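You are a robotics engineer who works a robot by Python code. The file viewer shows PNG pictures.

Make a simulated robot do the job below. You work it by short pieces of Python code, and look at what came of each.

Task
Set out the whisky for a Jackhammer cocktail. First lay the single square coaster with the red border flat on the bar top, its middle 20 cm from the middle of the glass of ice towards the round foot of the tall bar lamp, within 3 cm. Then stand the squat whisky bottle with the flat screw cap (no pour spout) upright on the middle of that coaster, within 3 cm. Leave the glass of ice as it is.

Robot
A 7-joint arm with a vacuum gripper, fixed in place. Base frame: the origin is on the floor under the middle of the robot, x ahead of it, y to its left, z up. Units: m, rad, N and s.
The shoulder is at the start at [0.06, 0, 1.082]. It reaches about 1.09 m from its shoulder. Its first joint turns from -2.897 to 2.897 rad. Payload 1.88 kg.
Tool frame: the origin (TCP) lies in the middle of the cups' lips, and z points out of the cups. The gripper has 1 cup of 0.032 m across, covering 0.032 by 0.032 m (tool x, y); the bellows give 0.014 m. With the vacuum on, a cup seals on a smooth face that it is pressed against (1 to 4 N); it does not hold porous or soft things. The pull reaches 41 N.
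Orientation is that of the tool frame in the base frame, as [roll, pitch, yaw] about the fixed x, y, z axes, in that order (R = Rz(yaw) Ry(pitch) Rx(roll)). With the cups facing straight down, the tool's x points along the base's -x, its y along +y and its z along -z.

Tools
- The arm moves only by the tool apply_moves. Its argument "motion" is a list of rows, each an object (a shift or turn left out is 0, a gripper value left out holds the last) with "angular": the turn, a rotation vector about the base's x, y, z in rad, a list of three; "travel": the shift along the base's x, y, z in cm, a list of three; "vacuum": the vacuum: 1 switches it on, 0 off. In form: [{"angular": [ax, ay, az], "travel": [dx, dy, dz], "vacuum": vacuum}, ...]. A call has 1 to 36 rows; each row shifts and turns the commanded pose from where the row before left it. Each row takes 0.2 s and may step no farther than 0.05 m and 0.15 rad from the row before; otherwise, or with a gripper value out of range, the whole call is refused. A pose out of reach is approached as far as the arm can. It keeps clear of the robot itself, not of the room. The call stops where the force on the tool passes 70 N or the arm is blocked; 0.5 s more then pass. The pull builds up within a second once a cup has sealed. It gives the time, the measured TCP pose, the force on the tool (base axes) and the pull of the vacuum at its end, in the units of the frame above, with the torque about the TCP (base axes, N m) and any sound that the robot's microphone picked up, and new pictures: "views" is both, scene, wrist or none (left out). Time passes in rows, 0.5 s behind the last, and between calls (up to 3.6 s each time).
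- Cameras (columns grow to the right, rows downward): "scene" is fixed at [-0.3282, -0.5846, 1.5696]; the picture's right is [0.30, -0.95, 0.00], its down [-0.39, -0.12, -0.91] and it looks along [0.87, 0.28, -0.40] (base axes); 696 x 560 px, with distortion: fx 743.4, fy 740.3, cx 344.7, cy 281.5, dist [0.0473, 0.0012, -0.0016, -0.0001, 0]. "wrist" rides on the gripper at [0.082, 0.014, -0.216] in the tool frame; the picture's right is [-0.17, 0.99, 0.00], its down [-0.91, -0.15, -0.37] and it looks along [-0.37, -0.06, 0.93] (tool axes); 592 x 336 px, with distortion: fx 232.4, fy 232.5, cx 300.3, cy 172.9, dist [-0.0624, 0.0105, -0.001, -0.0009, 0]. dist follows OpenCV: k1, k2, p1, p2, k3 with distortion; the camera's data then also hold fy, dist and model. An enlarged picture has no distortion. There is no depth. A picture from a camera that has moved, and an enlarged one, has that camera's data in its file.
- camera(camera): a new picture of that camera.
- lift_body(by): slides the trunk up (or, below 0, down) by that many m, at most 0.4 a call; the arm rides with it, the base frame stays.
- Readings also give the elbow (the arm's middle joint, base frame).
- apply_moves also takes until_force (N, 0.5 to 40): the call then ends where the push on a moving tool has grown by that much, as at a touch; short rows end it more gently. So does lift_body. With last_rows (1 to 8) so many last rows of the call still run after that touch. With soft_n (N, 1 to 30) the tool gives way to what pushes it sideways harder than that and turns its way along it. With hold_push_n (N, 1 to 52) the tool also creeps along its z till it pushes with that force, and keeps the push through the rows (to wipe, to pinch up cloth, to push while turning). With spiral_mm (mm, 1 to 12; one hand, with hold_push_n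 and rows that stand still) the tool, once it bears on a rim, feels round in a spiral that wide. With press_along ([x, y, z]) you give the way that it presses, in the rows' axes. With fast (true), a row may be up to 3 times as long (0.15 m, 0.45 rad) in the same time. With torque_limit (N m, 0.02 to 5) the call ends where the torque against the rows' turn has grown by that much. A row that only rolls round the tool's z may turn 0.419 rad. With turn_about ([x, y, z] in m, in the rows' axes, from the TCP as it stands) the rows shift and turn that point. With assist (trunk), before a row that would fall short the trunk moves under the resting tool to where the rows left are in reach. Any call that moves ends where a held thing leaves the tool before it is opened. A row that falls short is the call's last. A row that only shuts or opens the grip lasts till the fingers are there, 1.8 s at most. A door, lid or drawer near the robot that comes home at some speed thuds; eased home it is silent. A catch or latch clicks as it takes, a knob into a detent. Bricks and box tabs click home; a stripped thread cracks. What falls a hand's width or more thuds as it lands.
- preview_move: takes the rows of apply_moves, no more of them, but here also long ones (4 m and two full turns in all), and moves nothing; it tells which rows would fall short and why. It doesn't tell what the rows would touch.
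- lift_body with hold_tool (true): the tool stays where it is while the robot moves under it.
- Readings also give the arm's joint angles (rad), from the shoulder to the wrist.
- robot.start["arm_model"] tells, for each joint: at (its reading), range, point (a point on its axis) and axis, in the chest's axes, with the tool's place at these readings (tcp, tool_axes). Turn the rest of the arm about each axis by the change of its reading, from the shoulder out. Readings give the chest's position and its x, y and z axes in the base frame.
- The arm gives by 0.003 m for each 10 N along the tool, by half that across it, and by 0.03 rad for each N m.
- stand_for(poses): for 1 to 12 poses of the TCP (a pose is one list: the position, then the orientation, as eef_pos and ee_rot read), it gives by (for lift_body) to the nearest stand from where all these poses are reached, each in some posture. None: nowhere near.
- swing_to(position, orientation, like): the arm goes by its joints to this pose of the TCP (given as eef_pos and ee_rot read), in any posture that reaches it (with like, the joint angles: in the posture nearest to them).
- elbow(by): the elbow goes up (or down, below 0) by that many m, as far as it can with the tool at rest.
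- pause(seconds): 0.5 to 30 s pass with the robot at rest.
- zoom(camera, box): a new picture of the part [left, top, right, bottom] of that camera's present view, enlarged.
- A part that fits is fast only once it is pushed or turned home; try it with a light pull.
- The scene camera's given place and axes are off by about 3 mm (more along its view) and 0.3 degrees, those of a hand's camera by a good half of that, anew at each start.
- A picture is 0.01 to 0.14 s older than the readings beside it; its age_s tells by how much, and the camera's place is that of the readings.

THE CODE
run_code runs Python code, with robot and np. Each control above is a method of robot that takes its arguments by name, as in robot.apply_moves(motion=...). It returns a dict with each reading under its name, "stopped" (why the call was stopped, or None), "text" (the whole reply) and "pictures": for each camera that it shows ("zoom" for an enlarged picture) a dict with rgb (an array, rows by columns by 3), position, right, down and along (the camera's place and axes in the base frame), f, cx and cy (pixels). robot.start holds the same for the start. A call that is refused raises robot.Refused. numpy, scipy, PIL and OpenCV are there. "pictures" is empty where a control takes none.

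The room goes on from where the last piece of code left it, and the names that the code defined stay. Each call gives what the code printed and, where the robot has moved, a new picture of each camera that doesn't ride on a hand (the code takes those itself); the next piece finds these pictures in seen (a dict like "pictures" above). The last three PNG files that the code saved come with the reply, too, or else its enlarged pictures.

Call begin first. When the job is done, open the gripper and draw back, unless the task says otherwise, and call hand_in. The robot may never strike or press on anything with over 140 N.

Request:
begin()

```text
The code runs in /workdir/runs/start0.
clock: 0.0
eef_pos: [0.0345, -0.3895, 1.3234]
ee_rot: [3.14, 0.001, 3.139]
force: [0.0, 0.7, 0.5]
ft_torque: [0.0, 0.0, 0.01]
pull: 0.1
joint angles: [1.635, 0.105, -0.229, 1.401, -0.89, 2.374, -2.525]
elbow: [0.0571, -0.0352, 1.4798]
trunk travel left (down, up): [-0.525, 0.065]
chest position: [0.0011, -0.0014, 1.082]
chest axes: [[1.0, -0.0002, 0.0005], [0.0002, 1.0, 0.0002], [-0.0005, -0.0002, 1.0]]
at 0 s; pictures: scene
```

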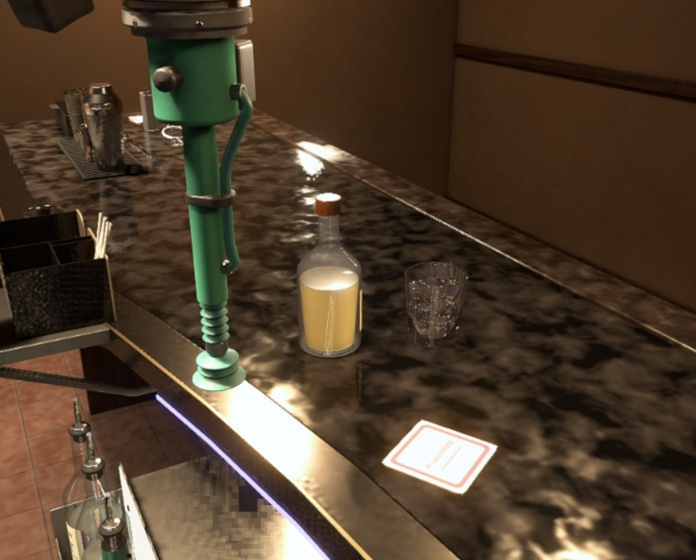

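```python
print(robot.start.keys())
for k,v in robot.start.items():
    if k!='pictures': print(k,v)
r=robot.camera(camera='wrist')
p=r['pictures']['wrist']
print({k:v for k,v in p.items() if k!='rgb'})
from PIL import Image
Image.fromarray(p['rgb']).resize((1184,672),Image.LANCZOS).save('w.png')
print({k:v for k,v in robot.start['pictures']['scene'].items() if k!='rgb'})
```

```text
dict_keys(['stopped', 'text', 'clock', 'eef_pos', 'ee_rot', 'force', 'ft_torque', 'pull', 'joint angles', 'elbow', 'trunk travel left (down, up)', 'chest position', 'chest axes', 'pictures', 'arm_model'])
stopped None
text clock: 0.0
eef_pos: [0.0345, -0.3895, 1.3234]
ee_rot: [3.14, 0.001, 3.139]
force: [0.0, 0.7, 0.5]
ft_torque: [0.0, 0.0, 0.01]
pull: 0.1
joint angles: [1.635, 0.105, -0.229, 1.401, -0.89, 2.374, -2.525]
elbow: [0.0571, -0.0352, 1.4798]
trunk travel left (down, up): [-0.525, 0.065]
chest position: [0.0011, -0.0014, 1.082]
chest axes: [[1.0, -0.0002, 0.0005], [0.0002, 1.0, 0.0002], [-0.0005, -0.0002, 1.0]]
clock 0.0
eef_pos [0.0345, -0.3895, 1.3234]
ee_rot [3.14, 0.001, 3.139]
force [0.0, 0.7, 0.5]
ft_torque [0.0, 0.0, 0.01]
pull 0.1
joint angles [1.635, 0.105, -0.229, 1.401, -0.89, 2.374, -2.525]
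elbow [0.0571, -0.0352, 1.4798]
trunk travel left (down, up) [-0.525, 0.065]
chest position [0.0011, -0.0014, 1.082]
chest axes [[1.0, -0.0002, 0.0005], [0.0002, 1.0, 0.0002], [-0.0005, -0.0002, 1.0]]
arm_model {'at': [1.6359, 0.10489, -0.22934, 1.40098, -0.89029, 2.37382, -2.52584], 'range': [[-2.86234, 2.86234], [-1.46608, 2.05949], [-0.45379, 1.65806], [0.03491, 2.56563], [-2.86234, 2.86234], [-2.86234, 2.86234], [-3.00197, 3.00197]], 'point': [[0.0604, 0.0002, -0.1725], [0.0605, 0.0002, 0.0006], [0.0592, -0.0204, 0.1977], [0.0584, -0.035, 0.3994], [0.0516, -0.1404, 0.4727], [0.0354, -0.3888, 0.5482], [0.0355, -0.3888, 0.4782]], 'axis': [[-0.0005, -0.0002, -1.0], [0.9979, -0.065, -0.0004], [0.9979, -0.065, -0.0004], [0.9979, -0.065, -0.0004], [-0.062, -0.9549, 0.2903], [0.4996, -0.708, -0.4991], [0.0005, -0.0011, -1.0]], 'slides': [False, False, False, False, False, False, False], 'tcp': [0.0356, -0.3891, 0.2422], 'tool_axes': [[-1.0, 0.001, -0.0005], [0.001, 1.0, -0.0011], [0.0005, -0.0011, -1.0]]}
{'position': array([-0.0463, -0.3755,  1.5396]), 'right': array([1.673e-01, 9.859e-01, 4.000e-04]), 'down': array([ 0.9134, -0.1552,  0.3761]), 'along': array([ 0.3709, -0.0626, -0.9265]), 'f': 232.4, 'cx': 300.3, 'cy': 172.9, 'fy': 232.5, 'dist': array([-0.0624,  0.0105, -0.001 , -0.0009,  0.    ]), 'model': 'radial', 'age_s': 0.04}
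{'position': array([-0.3282, -0.5846,  1.5696]), 'right': array([ 0.3009, -0.9537,  0.    ]), 'down': array([-0.3852, -0.1215, -0.9148]), 'along': array([ 0.8724,  0.2752, -0.4039]), 'f': 743.4, 'cx': 344.7, 'cy': 281.5, 'fy': 740.3, 'dist': array([ 0.0473,  0.0012, -0.0016, -0.0001,  0.    ]), 'model': 'radial', 'age_s': 0.093}
at 0 s; pictures: w.png
```

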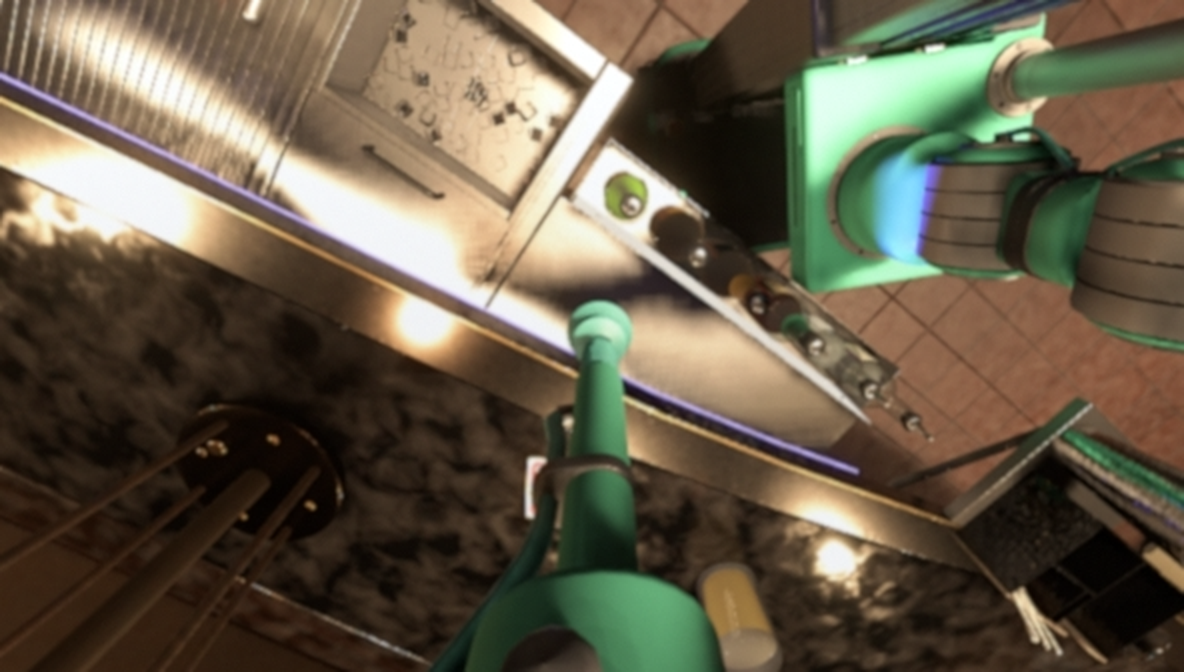

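```python
import cv2
from scipy.spatial.transform import Rotation as Rot
np.set_printoptions(precision=4,suppress=True)
def ray(p,u,v):
    K=np.array([[p['f'],0,p['cx']],[0,p.get('fy',p['f']),p['cy']],[0,0,1.]])
    d=np.array(p.get('dist',np.zeros(5)),float) if p.get('dist') is not None else np.zeros(5)
    xy=cv2.undistortPointsIter(np.array([[[u,v]]],float),K,d,None,None,(3,50,1e-9))[0,0]
    r=xy[0]*np.array(p['right'])+xy[1]*np.array(p['down'])+np.array(p['along'])
    return np.array(p['position']),r/np.linalg.norm(r)
def onz(p,u,v,z):
    o,d=ray(p,u,v); return o+d*(z-o[2])/d[2]
def proj(p,X):
    K=np.array([[p['f'],0,p['cx']],[0,p.get('fy',p['f']),p['cy']],[0,0,1.]])
    d=np.array(p.get('dist',np.zeros(5)),float) if p.get('dist') is not None else np.zeros(5)
    X=np.atleast_2d(X)-np.array(p['position'])
    Xc=np.stack([X@np.array(p['right']),X@np.array(p['down']),X@np.array(p['along'])],1)
    return cv2.projectPoints(Xc,np.zeros(3),np.zeros(3),K,d)[0][:,0]
def tri(rays):
    A=np.zeros((3,3));b=np.zeros(3)
    for o,d in rays:
        M=np.eye(3)-np.outer(d,d);A+=M;b+=M@o
    X=np.linalg.solve(A,b)
    return X,[float(np.linalg.norm(np.cross(X-o,d))) for o,d in rays]
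def save(p,name,s=1,gamma=1):
    a=p['rgb']
    if gamma!=1: a=(255*(a/255.)**gamma).astype(np.uint8)
    im=Image.fromarray(a)
    if s!=1: im=im.resize((int(im.width*s),int(im.height*s)),Image.LANCZOS)
    im.save(name)
def info(p): return {k:v for k,v in p.items() if k!='rgb'}
w0=p; s0=robot.start['pictures']['scene']
z1=robot.zoom(camera='scene',box=[270,180,490,370])['pictures']['zoom']; save(z1,'z1.png'); print(info(z1),z1['rgb'].shape)
z2=robot.zoom(camera='scene',box=[370,400,510,510])['pictures']['zoom']; save(z2,'z2.png'); print(info(z2),z2['rgb'].shape)
z3=robot.zoom(camera='wrist',box=[0,170,300,336])['pictures']['zoom']; save(z3,'z3.png',gamma=0.7); print(info(z3),z3['rgb'].shape)
```

```text
{'position': array([-0.3282, -0.5846,  1.5696]), 'right': array([ 0.3009, -0.9537,  0.    ]), 'down': array([-0.3852, -0.1215, -0.9148]), 'along': array([ 0.8724,  0.2752, -0.4039]), 'f': 2191.8, 'cx': 244.2, 'cy': 299.9, 'age_s': 0.093} (562, 696, 3)
{'position': array([-0.3282, -0.5846,  1.5696]), 'right': array([ 0.3009, -0.9537,  0.    ]), 'down': array([-0.3852, -0.1215, -0.9148]), 'along': array([ 0.8724,  0.2752, -0.4039]), 'f': 3704.8, 'cx': -125.6, 'cy': -584.8, 'age_s': 0.093} (562, 696, 3)
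{'position': array([-0.0463, -0.3755,  1.5396]), 'right': array([0.1673, 0.9859, 0.0004]), 'down': array([ 0.9134, -0.1552,  0.3761]), 'along': array([ 0.3709, -0.0626, -0.9265]), 'f': 417.8, 'cx': 592.2, 'cy': 8.2, 'age_s': 0.04} (335, 592, 3)
at 0 s; pictures: z1.png, z2.png, z3.png
```

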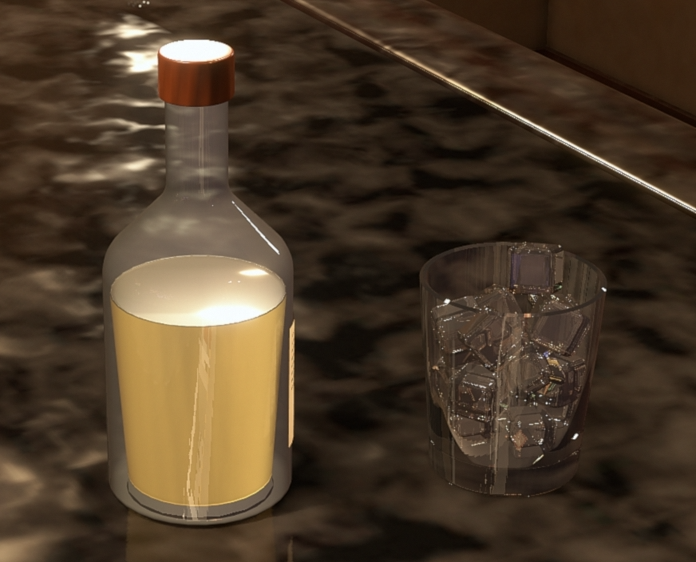

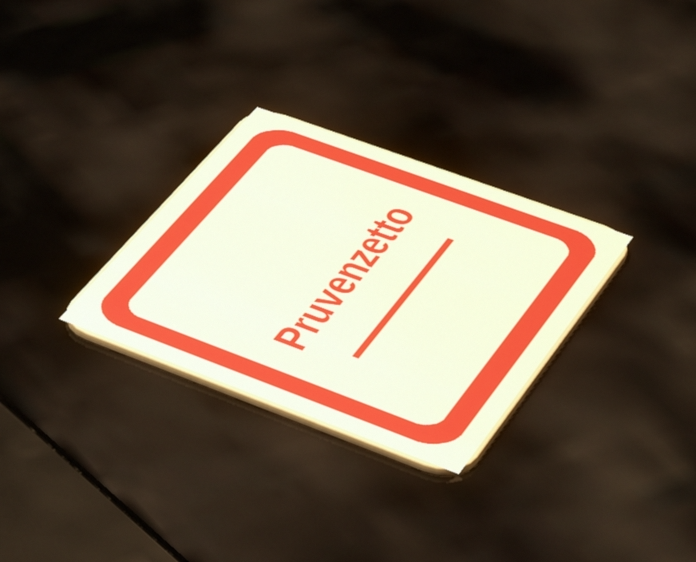

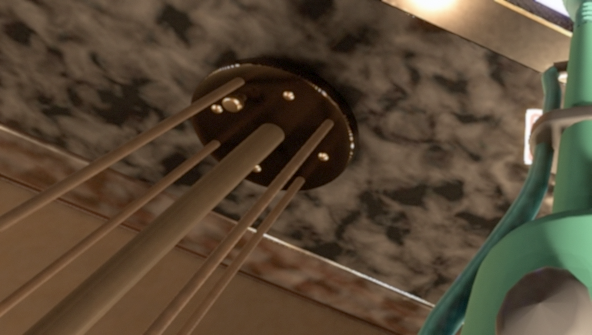

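```python
print(tri([ray(s0,331,345),ray(w0,364,292)]))
for z in [1.0,1.05,1.1,1.15]:
    print(z,[onz(z2,*c,z) for c in [(258,107),(632,237),(459,473),(60,319)]], 'wrist',onz(w0,263.5,228.5,z),onz(w0,262,259,z), 'lamp',onz(z3,274,125,z))
z4=robot.zoom(camera='wrist',box=[240,200,400,336])['pictures']['zoom']; save(z4,'z4.png'); print(info(z4),z4['rgb'].shape)
```

```text
(array([ 0.5349, -0.2908,  1.0687]), [0.0018189738470690156, 0.0018189738470691568])
1.0 [array([ 0.496 , -0.4322,  1.    ]), array([ 0.4682, -0.5346,  1.    ]), array([ 0.3654, -0.5075,  1.    ]), array([ 0.3926, -0.4049,  1.    ])] wrist [ 0.3177 -0.5412  1.    ] [ 0.4242 -0.5711  1.    ] lamp [ 0.2813 -0.9382  1.    ]
1.05 [array([ 0.4237, -0.4456,  1.05  ]), array([ 0.3983, -0.539 ,  1.05  ]), array([ 0.3045, -0.5143,  1.05  ]), array([ 0.3293, -0.4207,  1.05  ])] wrist [ 0.2839 -0.5259  1.05  ] [ 0.3806 -0.553   1.05  ] lamp [ 0.2509 -0.8861  1.05  ]
1.1 [array([ 0.3513, -0.459 ,  1.1   ]), array([ 0.3284, -0.5434,  1.1   ]), array([ 0.2436, -0.521 ,  1.1   ]), array([ 0.266 , -0.4365,  1.1   ])] wrist [ 0.2502 -0.5105  1.1   ] [ 0.337  -0.5348  1.1   ] lamp [ 0.2206 -0.8339  1.1   ]
1.15 [array([ 0.279 , -0.4723,  1.15  ]), array([ 0.2585, -0.5478,  1.15  ]), array([ 0.1828, -0.5278,  1.15  ]), array([ 0.2028, -0.4523,  1.15  ])] wrist [ 0.2165 -0.4952  1.15  ] [ 0.2934 -0.5167  1.15  ] lamp [ 0.1902 -0.7818  1.15  ]
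{'position': array([-0.0463, -0.3755,  1.5396]), 'right': array([0.1673, 0.9859, 0.0004]), 'down': array([ 0.9134, -0.1552,  0.3761]), 'along': array([ 0.3709, -0.0626, -0.9265]), 'f': 542.3, 'cx': 246.9, 'cy': -63.4, 'age_s': 0.04} (335, 592, 3)
at 0 s; pictures: z4.png
```

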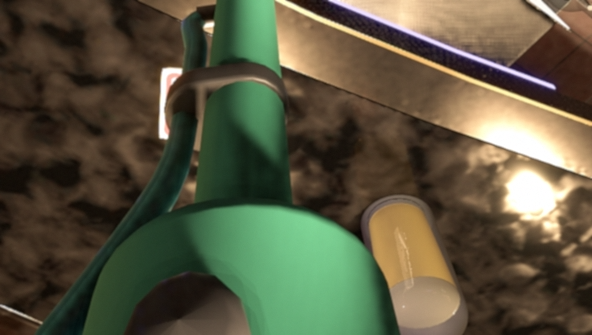

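```python
rows=[{"angular":[-0.1,0,0],"travel":[0,0,0],"vacuum":0}]*7
r=robot.apply_moves(motion=rows,turn_about=[0,0,0.25],views='wrist')
print(r['text'])
w1=r['pictures']['wrist']; save(w1,'w.png',2,0.7)
```

```text
clock: 1.8
eef_pos: [0.035, -0.5513, 1.3823]
ee_rot: [-2.447, 0.003, -3.141]
force: [-0.3, 0.3, -0.6]
ft_torque: [-0.01, 0.01, 0.02]
pull: 0.0
joint angles: [1.642, -0.005, -0.211, 1.529, -0.323, 1.337, -2.023]
elbow: [0.0584, 0.0058, 1.4833]
joints allow a turn about the tool's z of: [4.887, -0.873]
trunk travel left (down, up): [-0.525, 0.065]
chest position: [0.0011, -0.0013, 1.082]
chest axes: [[1.0, 0.0, 0.0005], [0.0, 1.0, 0.0001], [-0.0005, -0.0001, 1.0]]
at 2 s; pictures: scene, w.png
```

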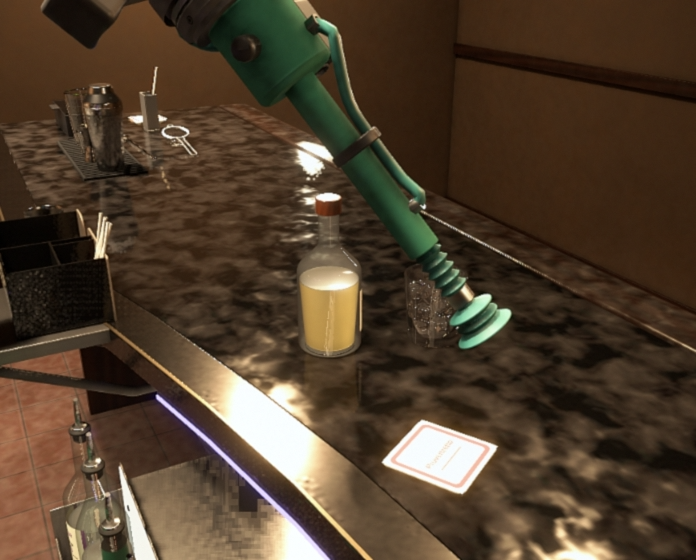

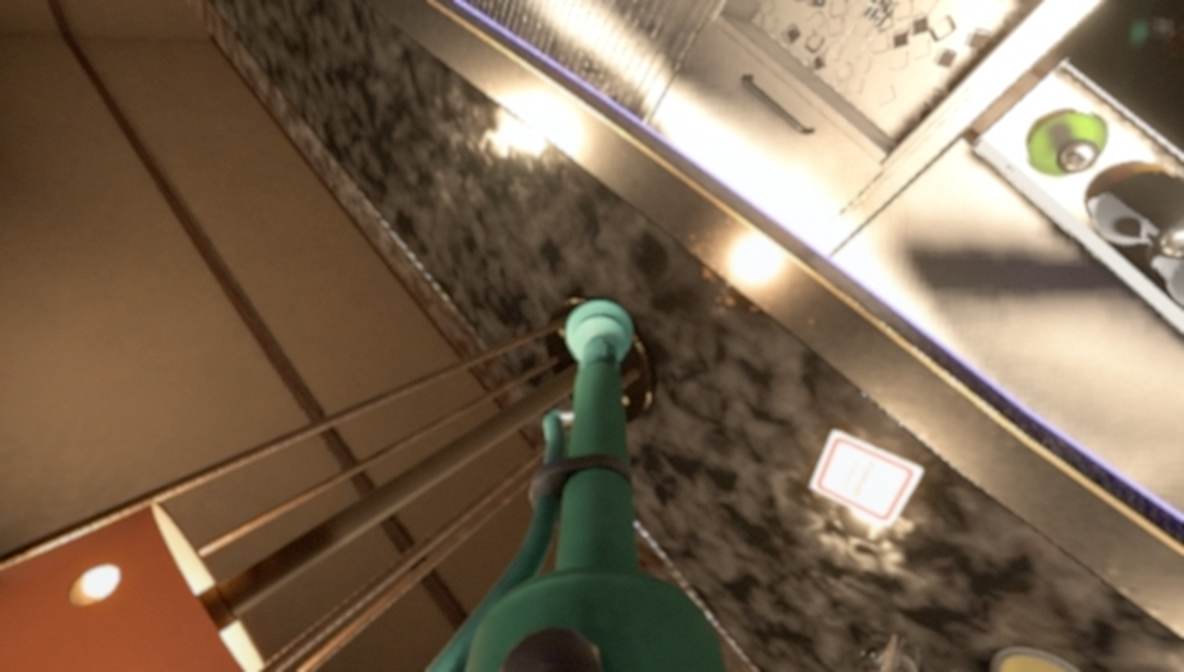

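```python
cs=[(258,107),(632,237),(459,473),(60,319)]
cw=[(892,529),(809,485),(833,429),(924,467)]
# order: scene far-left,(far-right),(near-right),(near-left)
import itertools
for a in cs:
    best=min(((tri([ray(z2,*a),ray(w1,b[0]/2-.25,b[1]/2-.25)]),b) for b in cw),key=lambda t:t[0][1][0]+abs(t[0][0][2]-1.08)*.1)
    print(a,best)
L=np.array([0.233,-0.855])
for uv in [(215,605),(155,503),(0,565),(262,668),(570,385)]:
    o,d=ray(w1,uv[0]/2,uv[1]/2)
    t=((L-o[:2])@d[:2])/(d[:2]@d[:2]); print(uv,o+t*d,d)
```

```text
(258, 107) ((array([ 0.3777, -0.4534,  1.0811]), [0.0008170512915931033, 0.0008170512915930048]), (892, 529))
(632, 237) ((array([ 0.3422, -0.5422,  1.0896]), [0.0005515985666754089, 0.0005515985666755267]), (809, 485))
(459, 473) ((array([ 0.2595, -0.5188,  1.0864]), [0.000590945608640701, 0.0005909456086407954]), (833, 429))
(60, 319) ((array([ 0.2809, -0.4318,  1.0873]), [0.0011618795743933872, 0.0011618795743932636]), (924, 467))
(215, 605) [ 0.2332 -0.8549  1.5828] [ 0.5252 -0.8472  0.0796]
(155, 503) [ 0.1418 -0.8904  1.5806] [ 0.3605 -0.9296  0.0768]
(0, 565) [ 0.1334 -0.8918  1.6666] [ 0.3369 -0.9117  0.2353]
(262, 668) [ 0.2841 -0.8139  1.5782] [ 0.6256 -0.7769  0.0717]
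(570, 385) [ 0.24   -0.8505  1.149 ] [ 0.435  -0.6786 -0.5919]
at 2 s; pictures: none, as the robot has not moved
```

```python
def state():
    r=robot.pause(seconds=0.5); return r
cur=r
Rm=Rot.from_euler('xyz',r['ee_rot']).as_matrix()
piv=(-0.25*Rm[:,2]).tolist()
rows=[{"angular":[0,0,0.1],"travel":[0,0,0],"vacuum":0}]*12
print(robot.preview_move(motion=[{"angular":[0,0,1.2],"travel":[15,10,0]}])['text'])
r=robot.apply_moves(motion=rows,turn_about=piv,views='wrist')
print(r['text'])
w2=r['pictures']['wrist']; save(w2,'w.png',2,0.7)
```

```text
would fall short: row 1 (row 1: joint 7 at its end (1 is at the shoulder); short by 0.065 m and 0.436 rad; another posture of the arm reaches the last pose; with assist the robot looks for a place from which the rows are in reach)
clock: 3.9
eef_pos: [0.1507, -0.497, 1.3815]
ee_rot: [-2.444, 0.001, -2.329]
force: [-0.2, -0.4, 1.5]
ft_torque: [0.04, -0.01, 0.01]
pull: 0.0
joint angles: [1.71, 0.012, -0.194, 1.497, 0.051, 1.684, -3.009]
elbow: [0.0577, -0.0056, 1.4828]
out of reach, approached as far as the arm can: row 9 (row 9: joint 3, 7 at its end (1 is at the shoulder); short by 0.012 m and 0.087 rad)
joints allow a turn about the tool's z of: [5.934, 0.0]
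trunk travel left (down, up): [-0.525, 0.065]
chest position: [0.0011, -0.0013, 1.082]
chest axes: [[1.0, 0.0, 0.0004], [0.0, 1.0, 0.0001], [-0.0004, -0.0001, 1.0]]
at 4 s; pictures: scene, w.png
```

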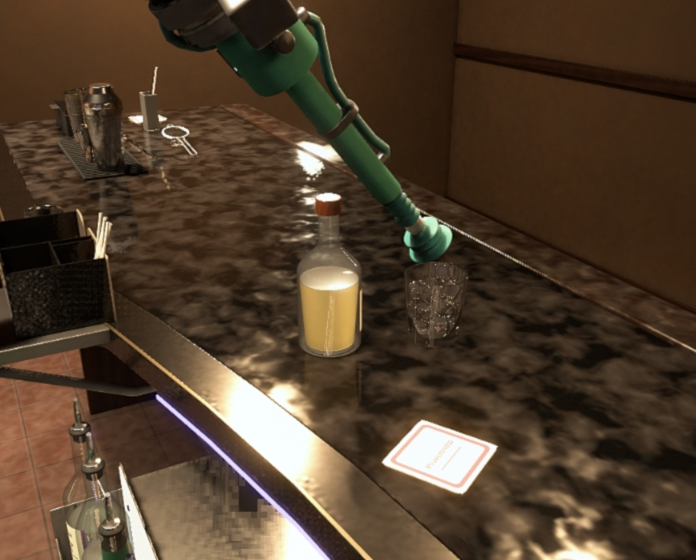

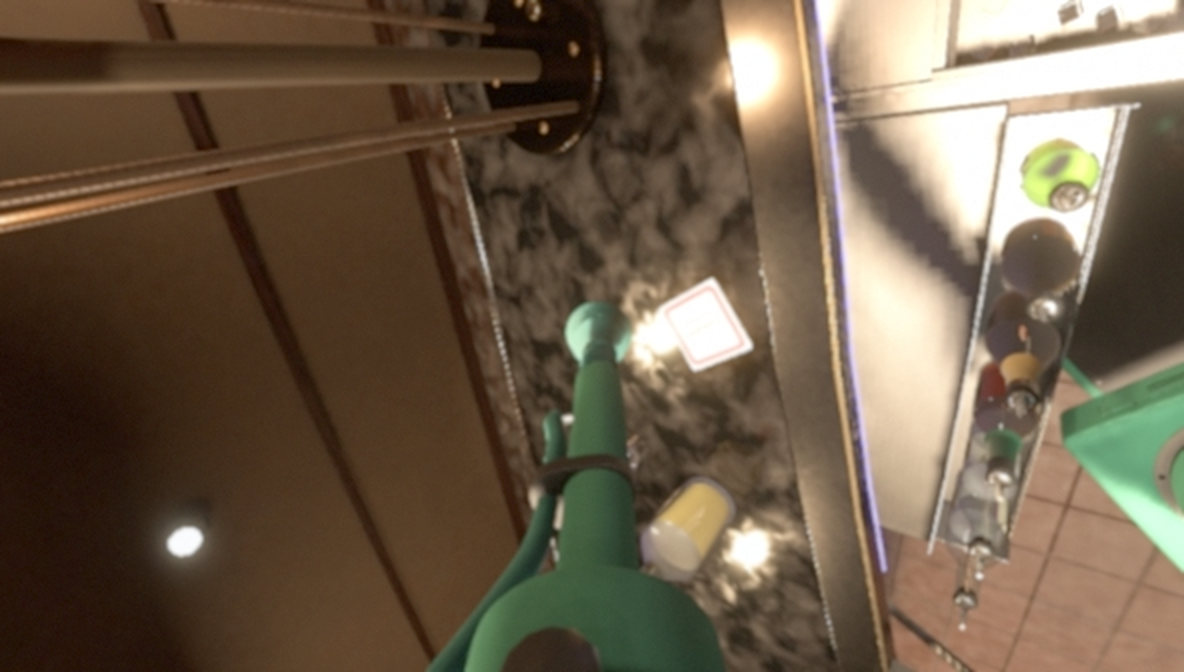

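```python
cur=r
def Rdown(yaw): return Rot.from_euler('xyz',[np.pi,0,np.pi+yaw])
def plan(pos,R=None,step=0.03,astep=0.1,vac=None):
    p0=np.array(cur['eef_pos']);R0=Rot.from_euler('xyz',cur['ee_rot'])
    dp=np.array(pos)-p0
    rv=(R*R0.inv()).as_rotvec() if R is not None else np.zeros(3)
    n=int(max(1,np.ceil(np.linalg.norm(dp)/step),np.ceil(np.linalg.norm(rv)/astep)))
    row={"angular":(rv/n).tolist(),"travel":(dp/n*100).tolist()}
    if vac is not None: row['vacuum']=vac
    return [dict(row) for _ in range(n)]
def go(pos,R=None,step=0.03,astep=0.1,vac=None,check=True,quiet=False,**kw):
    global cur
    rows=plan(pos,R,step,astep,vac)
    assert len(rows)<=36,len(rows)
    if check:
        t=robot.preview_move(motion=rows)['text']
        if 'would fall short' in t:
            print('PREVIEW',t); raise RuntimeError(t)
    cur=robot.apply_moves(motion=rows,**kw)
    if not quiet: print(cur['text'])
    return cur
print(robot.preview_move(motion=plan([0.2,-0.45,1.38],Rdown(-0.6)))['text'])
go([0.2,-0.45,1.38],Rdown(-0.6),views='wrist')
w3=cur['pictures']['wrist']; save(w3,'w.png',2,0.7)
```

```text
would fall short: row 16 (row 16: joint 6 at its end (1 is at the shoulder); short by 0.004 m and 0.087 rad; the last pose is in reach with the trunk moved by 0.05 m; with assist the robot looks for a place from which the rows are in reach)
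PREVIEW would fall short: row 16 (row 16: joint 6 at its end (1 is at the shoulder); short by 0.004 m and 0.087 rad; the last pose is in reach with the trunk moved by 0.05 m; with assist the robot looks for a place from which the rows are in reach)
Traceback (most recent call last):
  File "code7", line 23, in <module>
    go([0.2,-0.45,1.38],Rdown(-0.6),views='wrist')
    ~~^^^^^^^^^^^^^^^^^^^^^^^^^^^^^^^^^^^^^^^^^^^^
  File "code7", line 18, in go
    print('PREVIEW',t); raise RuntimeError(t)
                        ^^^^^^^^^^^^^^^^^^^^^
RuntimeError: would fall short: row 16 (row 16: joint 6 at its end (1 is at the shoulder); short by 0.004 m and 0.087 rad; the last pose is in reach with the trunk moved by 0.05 m; with assist the robot looks for a place from which the rows are in reach)
at 4 s; pictures: scene
```

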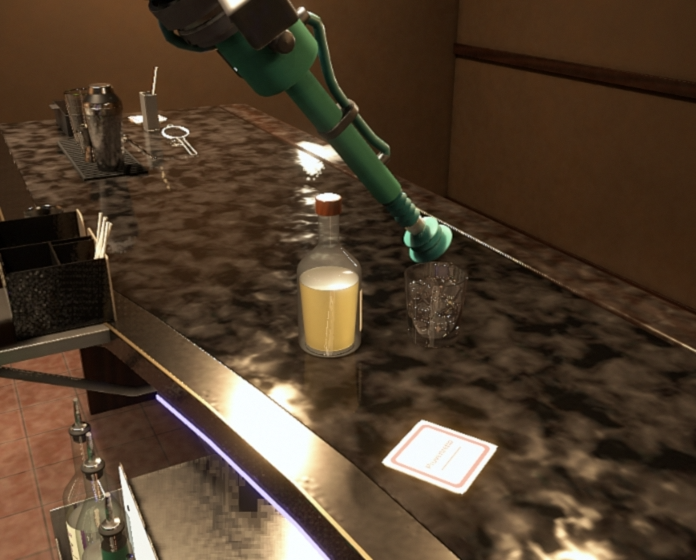

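```python
def pose(p,yaw): return list(map(float,p))+Rdown(yaw).as_euler('xyz').tolist()
P=[(0.315,-0.487,1.08),(0.45,-0.57,1.08),(0.52,-0.295,1.27),(0.52,-0.295,1.34),(0.45,-0.57,1.34)]
print(robot.stand_for(poses=[pose(p,-0.6) for p in P])['text'])
for p in P+[(0.2,-0.45,1.34),(0.3,-0.45,1.34),(0.3,-0.45,1.3)]:
    print(p,robot.preview_move(motion=plan(p,Rdown(-0.6),0.04,0.12))['text'])
```

```text
by: None
(0.315, -0.487, 1.08) every row is in reach
(0.45, -0.57, 1.08) every row is in reach
(0.52, -0.295, 1.27) every row is in reach
(0.52, -0.295, 1.34) would fall short: row 13 (row 13: joint 6 at its end (1 is at the shoulder); short by 0.03 m and 0.105 rad; the last pose is in reach with the trunk moved by 0.05 m; with assist the robot looks for a place from which the rows are in reach)
(0.45, -0.57, 1.34) would fall short: row 9, 10, 11, 12, 13 (row 9: the arm is stretched; short by 0.01 m and 0.052 rad; no clear posture reaches the last pose from here; with assist the robot looks for a place from which the rows are in reach)
(0.2, -0.45, 1.34) every row is in reach
(0.3, -0.45, 1.34) every row is in reach
(0.3, -0.45, 1.3) every row is in reach
at 4 s; pictures: scene
```

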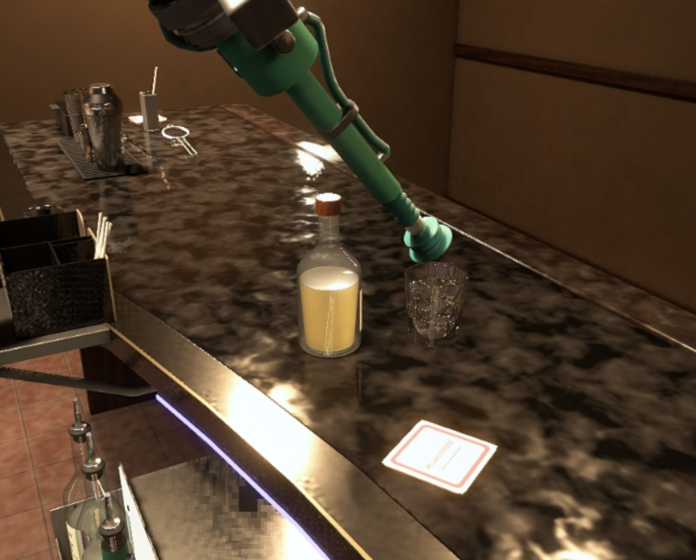

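```python
go([0.2,-0.45,1.31],Rdown(-0.6))
cur=robot.lift_body(by=0.06); print(cur['text'])
w3=robot.camera(camera='wrist')['pictures']['wrist']; save(w3,'w.png',2,0.7)
for z in [1.28,1.3,1.32,1.34]:
    print(z,robot.preview_move(motion=plan((0.45,-0.57,z),Rdown(-0.6),0.04,0.12))['text'])
```

```text
clock: 7.7
eef_pos: [0.2014, -0.4533, 1.3104]
ee_rot: [-3.14, 0.0, 2.544]
force: [0.3, -0.4, -0.3]
ft_torque: [-0.01, -0.02, 0.0]
pull: 0.1
joint angles: [1.265, 0.3, -0.187, 1.152, -0.904, 2.391, -1.571]
elbow: [0.0944, -0.1158, 1.4633]
joints allow a turn about the tool's z of: [4.538, -1.396]
trunk travel left (down, up): [-0.525, 0.065]
chest position: [0.0014, -0.0016, 1.082]
chest axes: [[1.0, 0.0, 0.0002], [0.0, 1.0, 0.0004], [-0.0002, -0.0004, 1.0]]
clock: 9.0
eef_pos: [0.2024, -0.4526, 1.3691]
ee_rot: [-3.14, 0.0, 2.546]
force: [0.1, 0.6, -0.1]
ft_torque: [0.01, -0.02, 0.01]
pull: 0.1
joint angles: [1.265, 0.302, -0.187, 1.15, -0.908, 2.395, -1.574]
elbow: [0.0978, -0.1151, 1.5211]
trunk travel left (down, up): [-0.585, 0.005]
chest position: [-0.0008, -0.0008, 1.1406]
chest axes: [[1.0, 0.0, 0.0001], [0.0, 1.0, 0.0005], [-0.0001, -0.0005, 1.0]]
1.28 would fall short: row 7, 8 (row 7: joint 6 at its end (1 is at the shoulder); short by 0.037 m and 0.0 rad; no clear posture reaches the last pose from here; it does with the tool turned by [-0.297, -0.436, 0.0] rad about the base axes; with assist the robot looks for a place from which the rows are in reach)
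1.3 would fall short: row 6, 7, 8 (row 6: joint 6 at its end (1 is at the shoulder); short by 0.024 m and 0.0 rad; no clear posture reaches the last pose from here; it does with the tool turned by [-0.297, -0.436, 0.0] rad about the base axes; with assist the robot looks for a place from which the rows are in reach)
1.32 would fall short: row 5, 6, 7 (row 5: joint 6 at its end (1 is at the shoulder); short by 0.031 m and 0.0 rad; no clear posture reaches the last pose from here; it does with the tool turned by [-0.297, -0.436, 0.0] rad about the base axes; with assist the robot looks for a place from which the rows are in reach)
1.34 would fall short: row 4, 5, 6, 7 (row 4: joint 6 at its end (1 is at the shoulder); short by 0.013 m and 0.0 rad; no clear posture reaches the last pose from here; it does with the tool turned by [-0.297, -0.436, 0.0] rad about the base axes; with assist the robot looks for a place from which the rows are in reach)
at 9 s; pictures: scene, w.png
```

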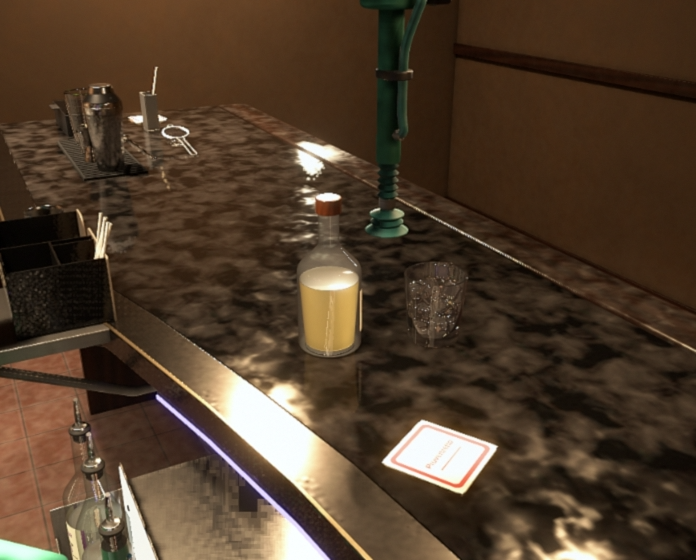

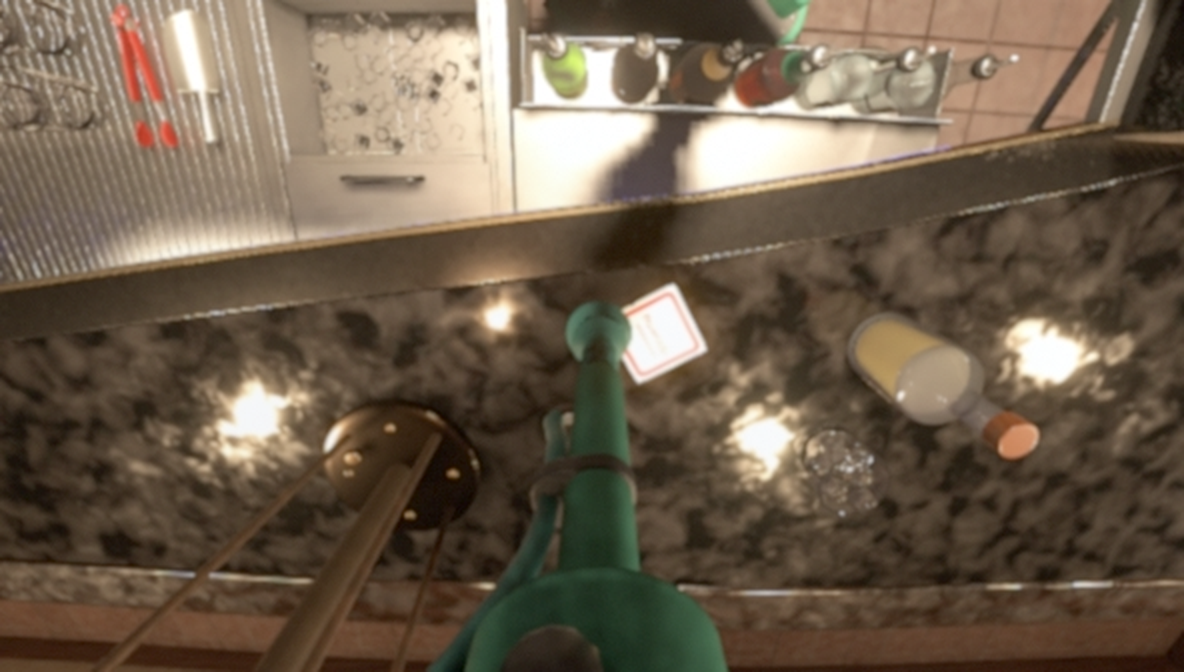

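```python
a1=robot.zoom(camera='wrist',box=[140,185,270,280])['pictures']['zoom']; save(a1,'z1.png',2,0.6); print(info(a1))
a2=robot.zoom(camera='wrist',box=[380,195,470,270])['pictures']['zoom']; save(a2,'z2.png',2,0.6); print(info(a2))
a3=robot.zoom(camera='wrist',box=[410,145,540,240])['pictures']['zoom']; save(a3,'z3.png',2,0.8); print(info(a3))
```

```text
{'position': array([ 0.1428, -0.395 ,  1.5853]), 'right': array([0.6917, 0.7221, 0.0001]), 'down': array([ 0.6689, -0.6409,  0.3768]), 'along': array([ 0.2722, -0.2606, -0.9263]), 'f': 780.2, 'cx': 627.0, 'cy': -40.7, 'age_s': 0.021}
{'position': array([ 0.1428, -0.395 ,  1.5853]), 'right': array([0.6917, 0.7221, 0.0001]), 'down': array([ 0.6689, -0.6409,  0.3768]), 'along': array([ 0.2722, -0.2606, -0.9263]), 'f': 978.2, 'cx': -247.5, 'cy': -93.9, 'age_s': 0.021}
{'position': array([ 0.1428, -0.395 ,  1.5853]), 'right': array([0.6917, 0.7221, 0.0001]), 'down': array([ 0.6689, -0.6409,  0.3768]), 'along': array([ 0.2722, -0.2606, -0.9263]), 'f': 765.5, 'cx': -311.2, 'cy': 96.8, 'age_s': 0.021}
at 9 s; pictures: z1.png, z2.png, z3.png
```

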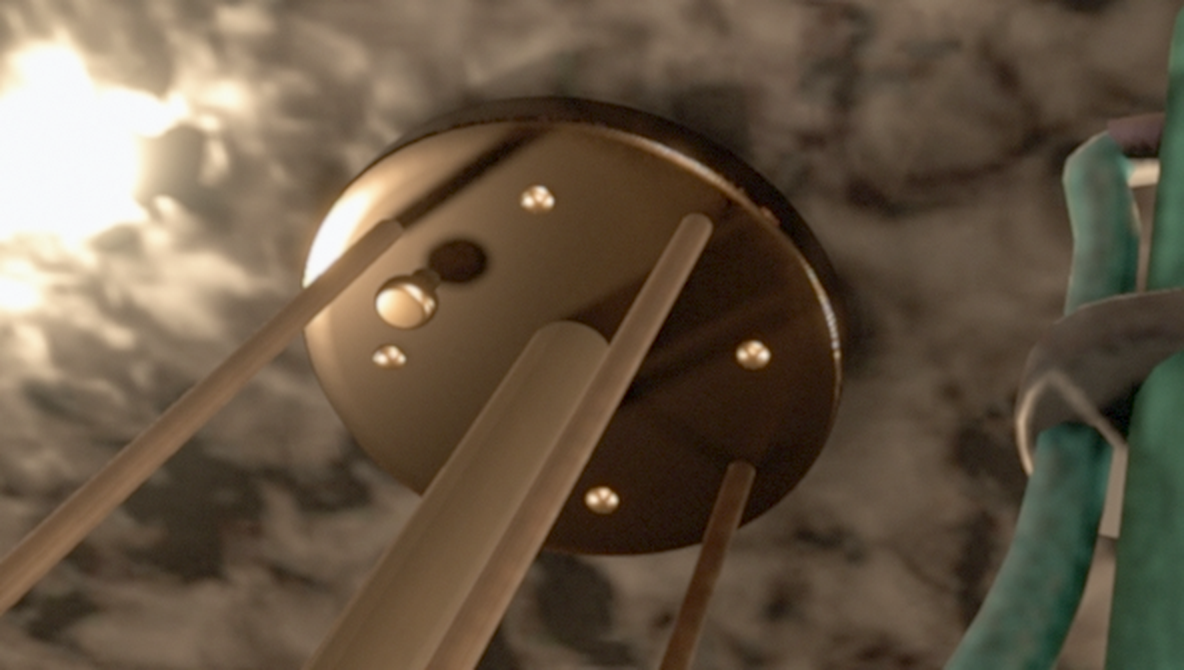

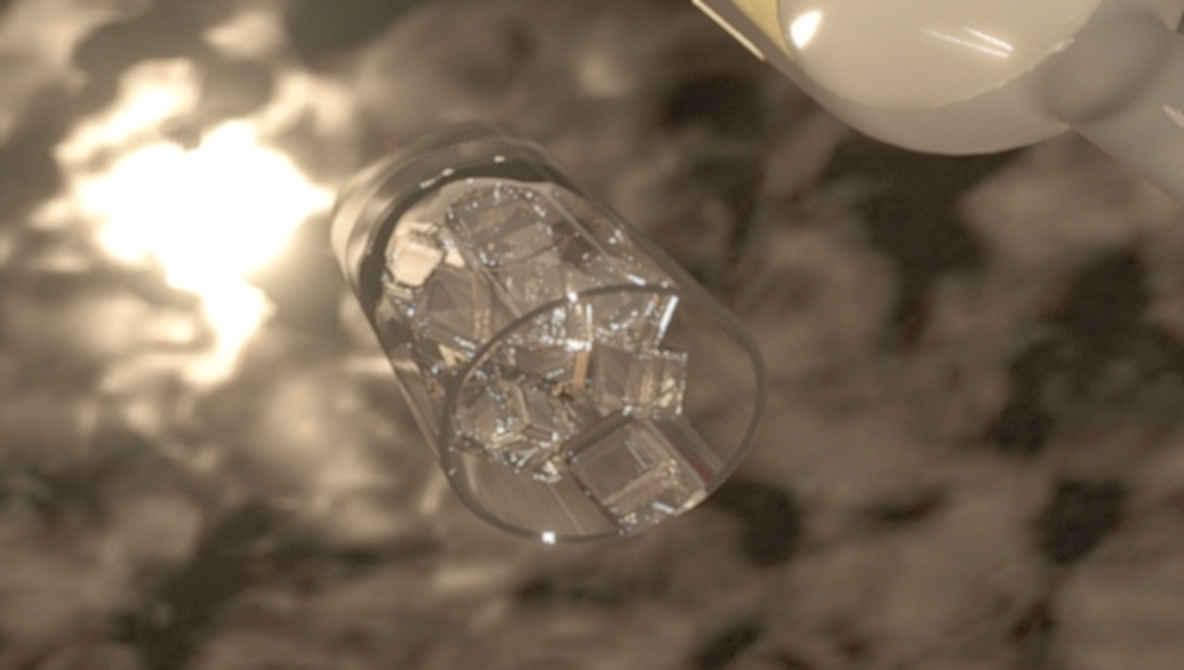

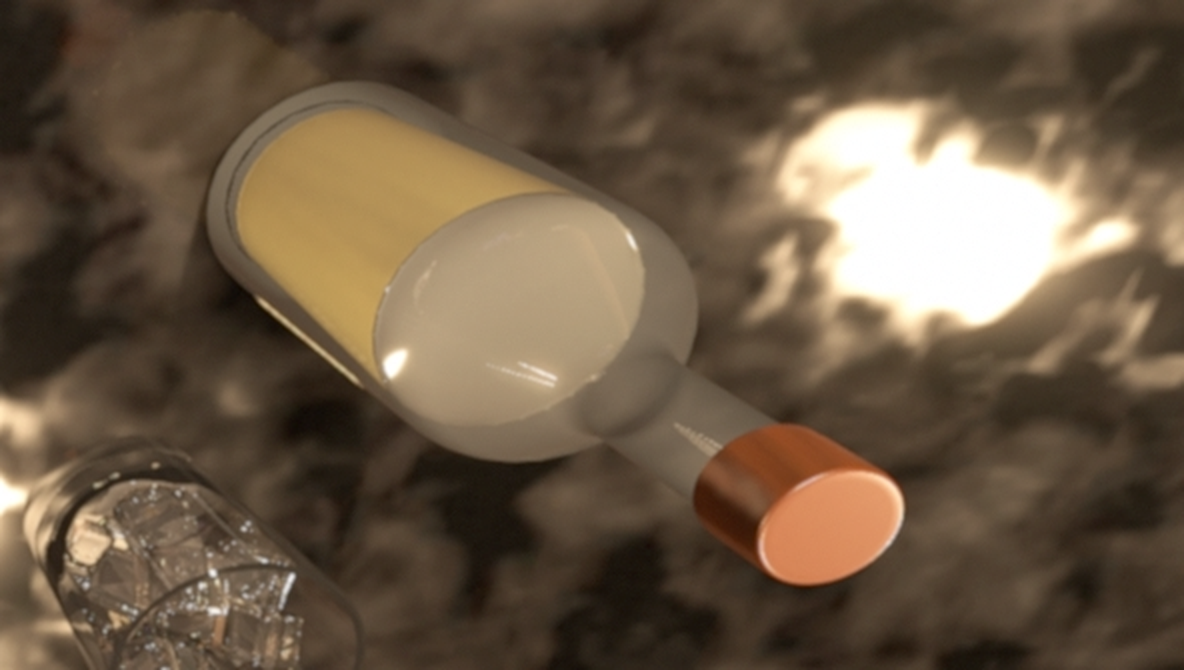

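```python
h=lambda u,v:(u/2-.25,v/2-.25)
cap,e=tri([ray(z1,196.5,51),ray(a3,*h(831,526))]); print('cap',cap,e)
gl,e=tri([ray(z1,513,276),ray(a2,*h(603,413))]); print('glass rim',gl,e)
# circle fit of rim
def circ(pts):
    A=np.c_[2*pts[:,:2],np.ones(len(pts))];b=(pts[:,:2]**2).sum(1);s=np.linalg.lstsq(A,b,rcond=None)[0]
    r=np.sqrt(s[2]+s[0]**2+s[1]**2);return s[:2],r,np.abs(np.linalg.norm(pts[:,:2]-s[:2],axis=1)-r).max()
rim=[(441,440),(470,360),(572,293),(650,284),(730,312),(766,385),(745,455),(690,510),(620,538),(549,540),(470,505)]
print(circ(np.array([onz(a2,*h(*q),gl[2]) for q in rim])))
sc=[((537,199),(289,96)),((752,354),(323,157)),((602,498),(257,168)),((389,357),(216,109))]
S=[]
for a,b in sc:
    X,e=tri([ray(a1,*h(*a)),ray(z3,*b)]);print(X,e);S.append(X)
print(np.mean(S,0))
for z in [1.10,1.105,1.11]:
    print(z,np.mean([onz(a1,*h(*a),z) for a,b in sc],0),np.mean([onz(z3,*b,z) for a,b in sc],0))
print('base edge',circ(np.array([onz(a1,*h(*q),1.082) for q in [(420,125),(480,101),(545,96),(640,110),(720,145),(790,205),(835,275)]])))
print('cap radius',circ(np.array([onz(a3,*h(*q),cap[2]) for q in [(757,543),(790,490),(850,468),(895,485),(904,512),(875,562),(810,585),(772,572)]])))
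print('bottle base',circ(np.array([onz(a3,*h(*q),1.087) for q in [(206,210),(225,150),(275,103),(350,80),(225,265),(395,86)]])))
print('coaster',[onz(w3,*h(*q),1.085) for q in [(675,283),(707,349),(638,383)]])
```

```text
cap [ 0.5182 -0.2957  1.2903] [0.0006171688453365542, 0.0006171688453368773]
glass rim [ 0.5816 -0.4235  1.176 ] [0.0024080716572232527, 0.0024080716572233147]
(array([ 0.581, -0.422]), np.float64(0.04136474959994445), np.float64(0.0007978269802494317))
[ 0.185  -0.7995  1.0953] [0.0006229352913534484, 0.0006229352913532349]
[ 0.2836 -0.797   1.0949] [0.0007057565398996517, 0.0007057565398994916]
[ 0.2871 -0.8949  1.0941] [5.2986319747095314e-05, 5.2986319746854106e-05]
[ 0.1882 -0.8997  1.0944] [0.0011704448014919116, 0.001170444801492286]
[ 0.236  -0.8478  1.0947]
1.1 [ 0.235 -0.842  1.1  ] [ 0.2327 -0.843   1.1   ]
1.105 [ 0.2341 -0.8374  1.105 ] [ 0.2295 -0.8377  1.105 ]
1.11 [ 0.2331 -0.8328  1.11  ] [ 0.2263 -0.8323  1.11  ]
base edge (array([ 0.2342, -0.8416]), np.float64(0.10074736864012272), np.float64(0.0005203533091076434))
cap radius (array([ 0.5183, -0.2954]), np.float64(0.01586620751394032), np.float64(0.0006381760656424783))
bottle base (array([ 0.5184, -0.2942]), np.float64(0.04107325213579446), np.float64(0.0003005428713345748))
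coaster [array([ 0.2918, -0.4247,  1.085 ]), array([ 0.378 , -0.4487,  1.085 ]), array([ 0.3549, -0.5367,  1.085 ])]
at 9 s; pictures: none, as the robot has not moved
```

```python
G=np.array([0.581,-0.4225]);L=np.array([0.236,-0.848])
T=G+0.2*(L-G)/np.linalg.norm(L-G);print(T)
az=np.arctan2(T[1],T[0]-0.06);print(az,np.hypot(T[1],T[0]-0.06))
def Rlean(az,th,yaw=0):
    # tool leans so the cup points outward along azimuth az by th
    ax=np.array([np.sin(az),-np.cos(az),0.])
    return Rot.from_rotvec(ax*th)*Rdown(az+yaw)
print(Rlean(az,0.2).as_matrix())
for z in [1.294,1.31,1.325]:
  for th in [0,6,9,12,15,18,21]:
    print(z,th,robot.preview_move(motion=plan((T[0],T[1],z),Rlean(az,np.radians(th)),0.04,0.12))['text'][:150])
go([0.30,-0.46,1.17],Rdown(-0.6),views='wrist')
w4=cur['pictures']['wrist']; save(w4,'w.png',2,1)
```

```text
[ 0.455  -0.5779]
-0.9711378298717283 0.6999773163457613
[[-0.5531  0.8255  0.1121]
 [ 0.8091  0.5644 -0.164 ]
 [-0.1987  0.     -0.9801]]
1.294 0 would fall short: row 6, 7, 8 (row 6: joint 6 at its end (1 is at the shoulder); short by 0.025 m and 0.035 rad; no clear posture reaches the last pos
1.294 6 would fall short: row 7, 8 (row 7: the arm is stretched; short by 0.017 m and 0.017 rad; no clear posture reaches the last pose from here; it does wit
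1.294 9 would fall short: row 8 (row 8: the arm is stretched; short by 0.022 m and 0.035 rad; no clear posture reaches the last pose from here; it does with t
1.294 12 every row is in reach
1.294 15 every row is in reach
1.294 18 every row is in reach
1.294 21 every row is in reach
1.31 0 would fall short: row 5, 6, 7, 8 (row 5: joint 6 at its end (1 is at the shoulder); short by 0.008 m and 0.017 rad; no clear posture reaches the last 
1.31 6 would fall short: row 7, 8 (row 7: joint 6 at its end (1 is at the shoulder); short by 0.036 m and 0.052 rad; no clear posture reaches the last pose f
1.31 9 would fall short: row 7, 8 (row 7: the arm is stretched; short by 0.008 m and 0.017 rad; no clear posture reaches the last pose from here; it does wit
1.31 12 would fall short: row 8 (row 8: the arm is stretched; short by 0.01 m and 0.017 rad; no clear posture reaches the last pose from here; it does with th
1.31 15 every row is in reach
1.31 18 every row is in reach
1.31 21 every row is in reach
1.325 0 would fall short: row 5, 6, 7, 8 (row 5: joint 6 at its end (1 is at the shoulder); short by 0.023 m and 0.035 rad; no clear posture reaches the last 
1.325 6 would fall short: row 6, 7, 8 (row 6: joint 6 at its end (1 is at the shoulder); short by 0.013 m and 0.017 rad; no clear posture reaches the last pos
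1.325 9 would fall short: row 7, 8 (row 7: the arm is stretched; short by 0.027 m and 0.035 rad; no clear posture reaches the last pose from here; it does wit
1.325 12 would fall short: row 8 (row 8: the arm is stretched; short by 0.034 m and 0.052 rad; no clear posture reaches the last pose from here; it does with t
1.325 15 every row is in reach
1.325 18 every row is in reach
1.325 21 every row is in reach
clock: 11.1
eef_pos: [0.2999, -0.4601, 1.1708]
ee_rot: [-3.14, 0.0, 2.546]
force: [0.2, 0.1, -0.7]
ft_torque: [0.01, 0.0, 0.0]
pull: 0.1
joint angles: [1.087, 0.227, 0.044, 1.503, -0.492, 1.634, -0.979]
elbow: [0.125, -0.1211, 1.5133]
joints allow a turn about the tool's z of: [3.84, -1.92]
trunk travel left (down, up): [-0.585, 0.005]
chest position: [-0.0006, -0.0008, 1.1406]
chest axes: [[1.0, 0.0, 0.0], [0.0, 1.0, 0.0004], [0.0, -0.0004, 1.0]]
at 11 s; pictures: scene, w.png
```

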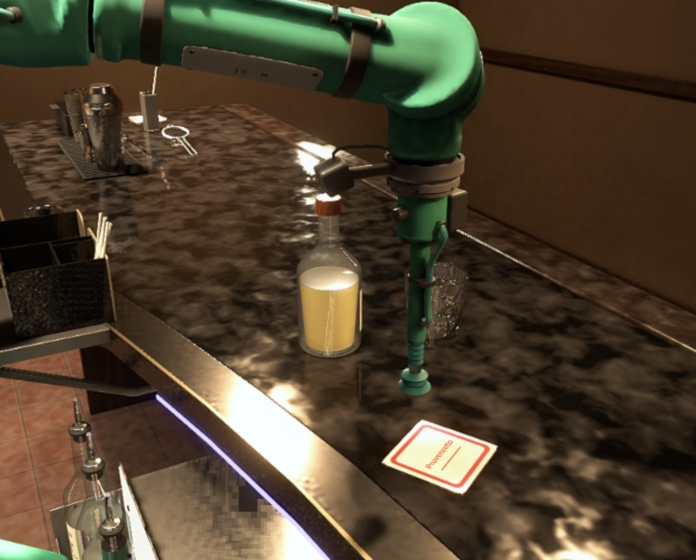

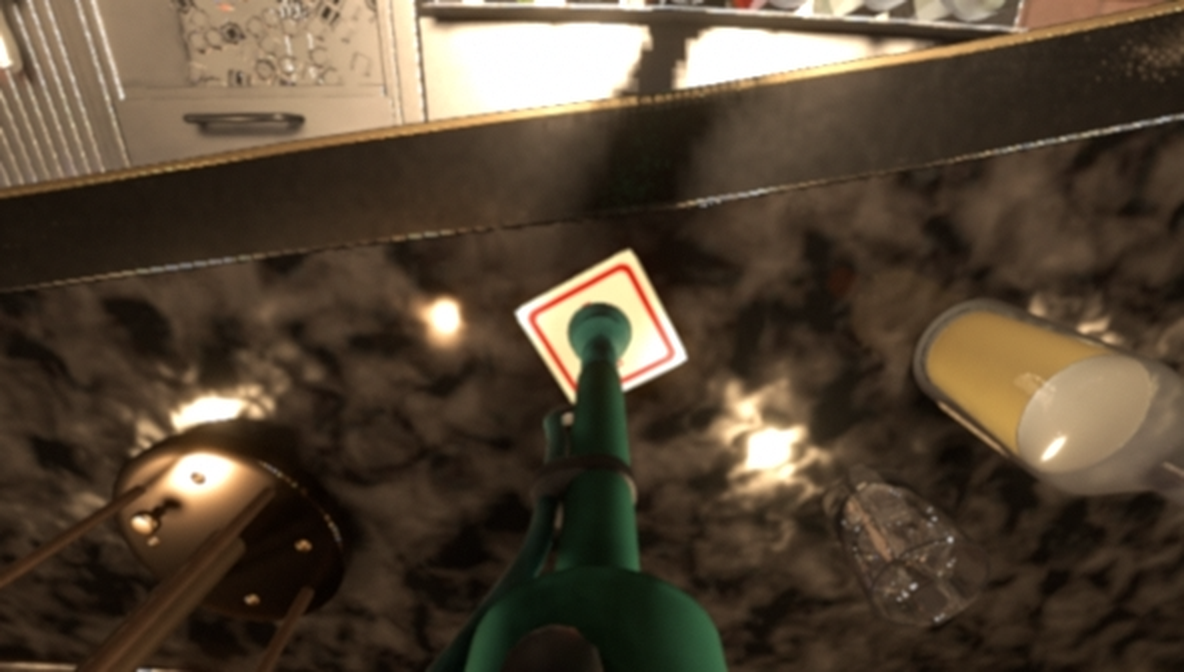

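```python
C=[onz(w4,*h(*q),1.086) for q in [(515,313),(630,248),(688,358)]];print(C)
for a,b in [((675,283),(630,248)),((707,349),(688,358))]: print(tri([ray(w3,*h(*a)),ray(w4,*h(*b))]))
for a,b in [((60,319),(630,248)),((258,107),(688,358)),((459,473),(515,313))]: print(tri([ray(z2,*a),ray(w4,*h(*b))]))
cc=(C[0]+C[2])/2;print(cc)
go([cc[0],cc[1],1.105],Rdown(-0.6),step=0.02)
go([cc[0],cc[1],1.068],Rdown(-0.6),step=0.003,until_force=3,views='wrist')
save(cur['pictures']['wrist'],'w.png',2,1)
```

```text
[array([ 0.2709, -0.5129,  1.086 ]), array([ 0.2924, -0.4269,  1.086 ]), array([ 0.3777, -0.4493,  1.086 ])]
(array([ 0.2928, -0.426 ,  1.0823]), [0.0011891768310911563, 0.0011891768310911726])
(array([ 0.3716, -0.4473,  1.0989]), [0.00018583402863649268, 0.00018583402863614717])
(array([ 0.2942, -0.4285,  1.0773]), [0.00095426717188841, 0.0009542671718882509])
(array([ 0.3821, -0.4519,  1.0779]), [0.001435748222698505, 0.0014357482226983887])
(array([ 0.2721, -0.5172,  1.0761]), [0.0007123689043705991, 0.0007123689043704234])
[ 0.3243 -0.4811  1.086 ]
clock: 13.0
eef_pos: [0.3244, -0.4814, 1.1054]
ee_rot: [-3.139, 0.001, 2.536]
force: [-0.5, 0.2, -0.5]
ft_torque: [-0.04, 0.0, 0.0]
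pull: 0.0
joint angles: [1.066, 0.302, 0.101, 1.492, -0.429, 1.477, -0.888]
elbow: [0.1435, -0.1515, 1.4977]
joints allow a turn about the tool's z of: [3.84, -2.094]
trunk travel left (down, up): [-0.585, 0.005]
chest position: [-0.0005, -0.0008, 1.1406]
chest axes: [[1.0, 0.0, -0.0001], [0.0, 1.0, 0.0005], [0.0001, -0.0005, 1.0]]
clock: 16.1
eef_pos: [0.3243, -0.4805, 1.0687]
ee_rot: [-3.139, 0.001, 2.536]
force: [-0.1, -0.7, 1.6]
ft_torque: [0.01, 0.01, 0.02]
pull: 0.0
joint angles: [1.066, 0.304, 0.147, 1.532, -0.389, 1.368, -0.846]
elbow: [0.1472, -0.159, 1.4917]
joints allow a turn about the tool's z of: [3.84, -2.094]
trunk travel left (down, up): [-0.585, 0.005]
chest position: [-0.0006, -0.0008, 1.1407]
chest axes: [[1.0, 0.0, 0.0], [0.0, 1.0, 0.0005], [0.0, -0.0005, 1.0]]
at 16 s; pictures: scene, w.png
```

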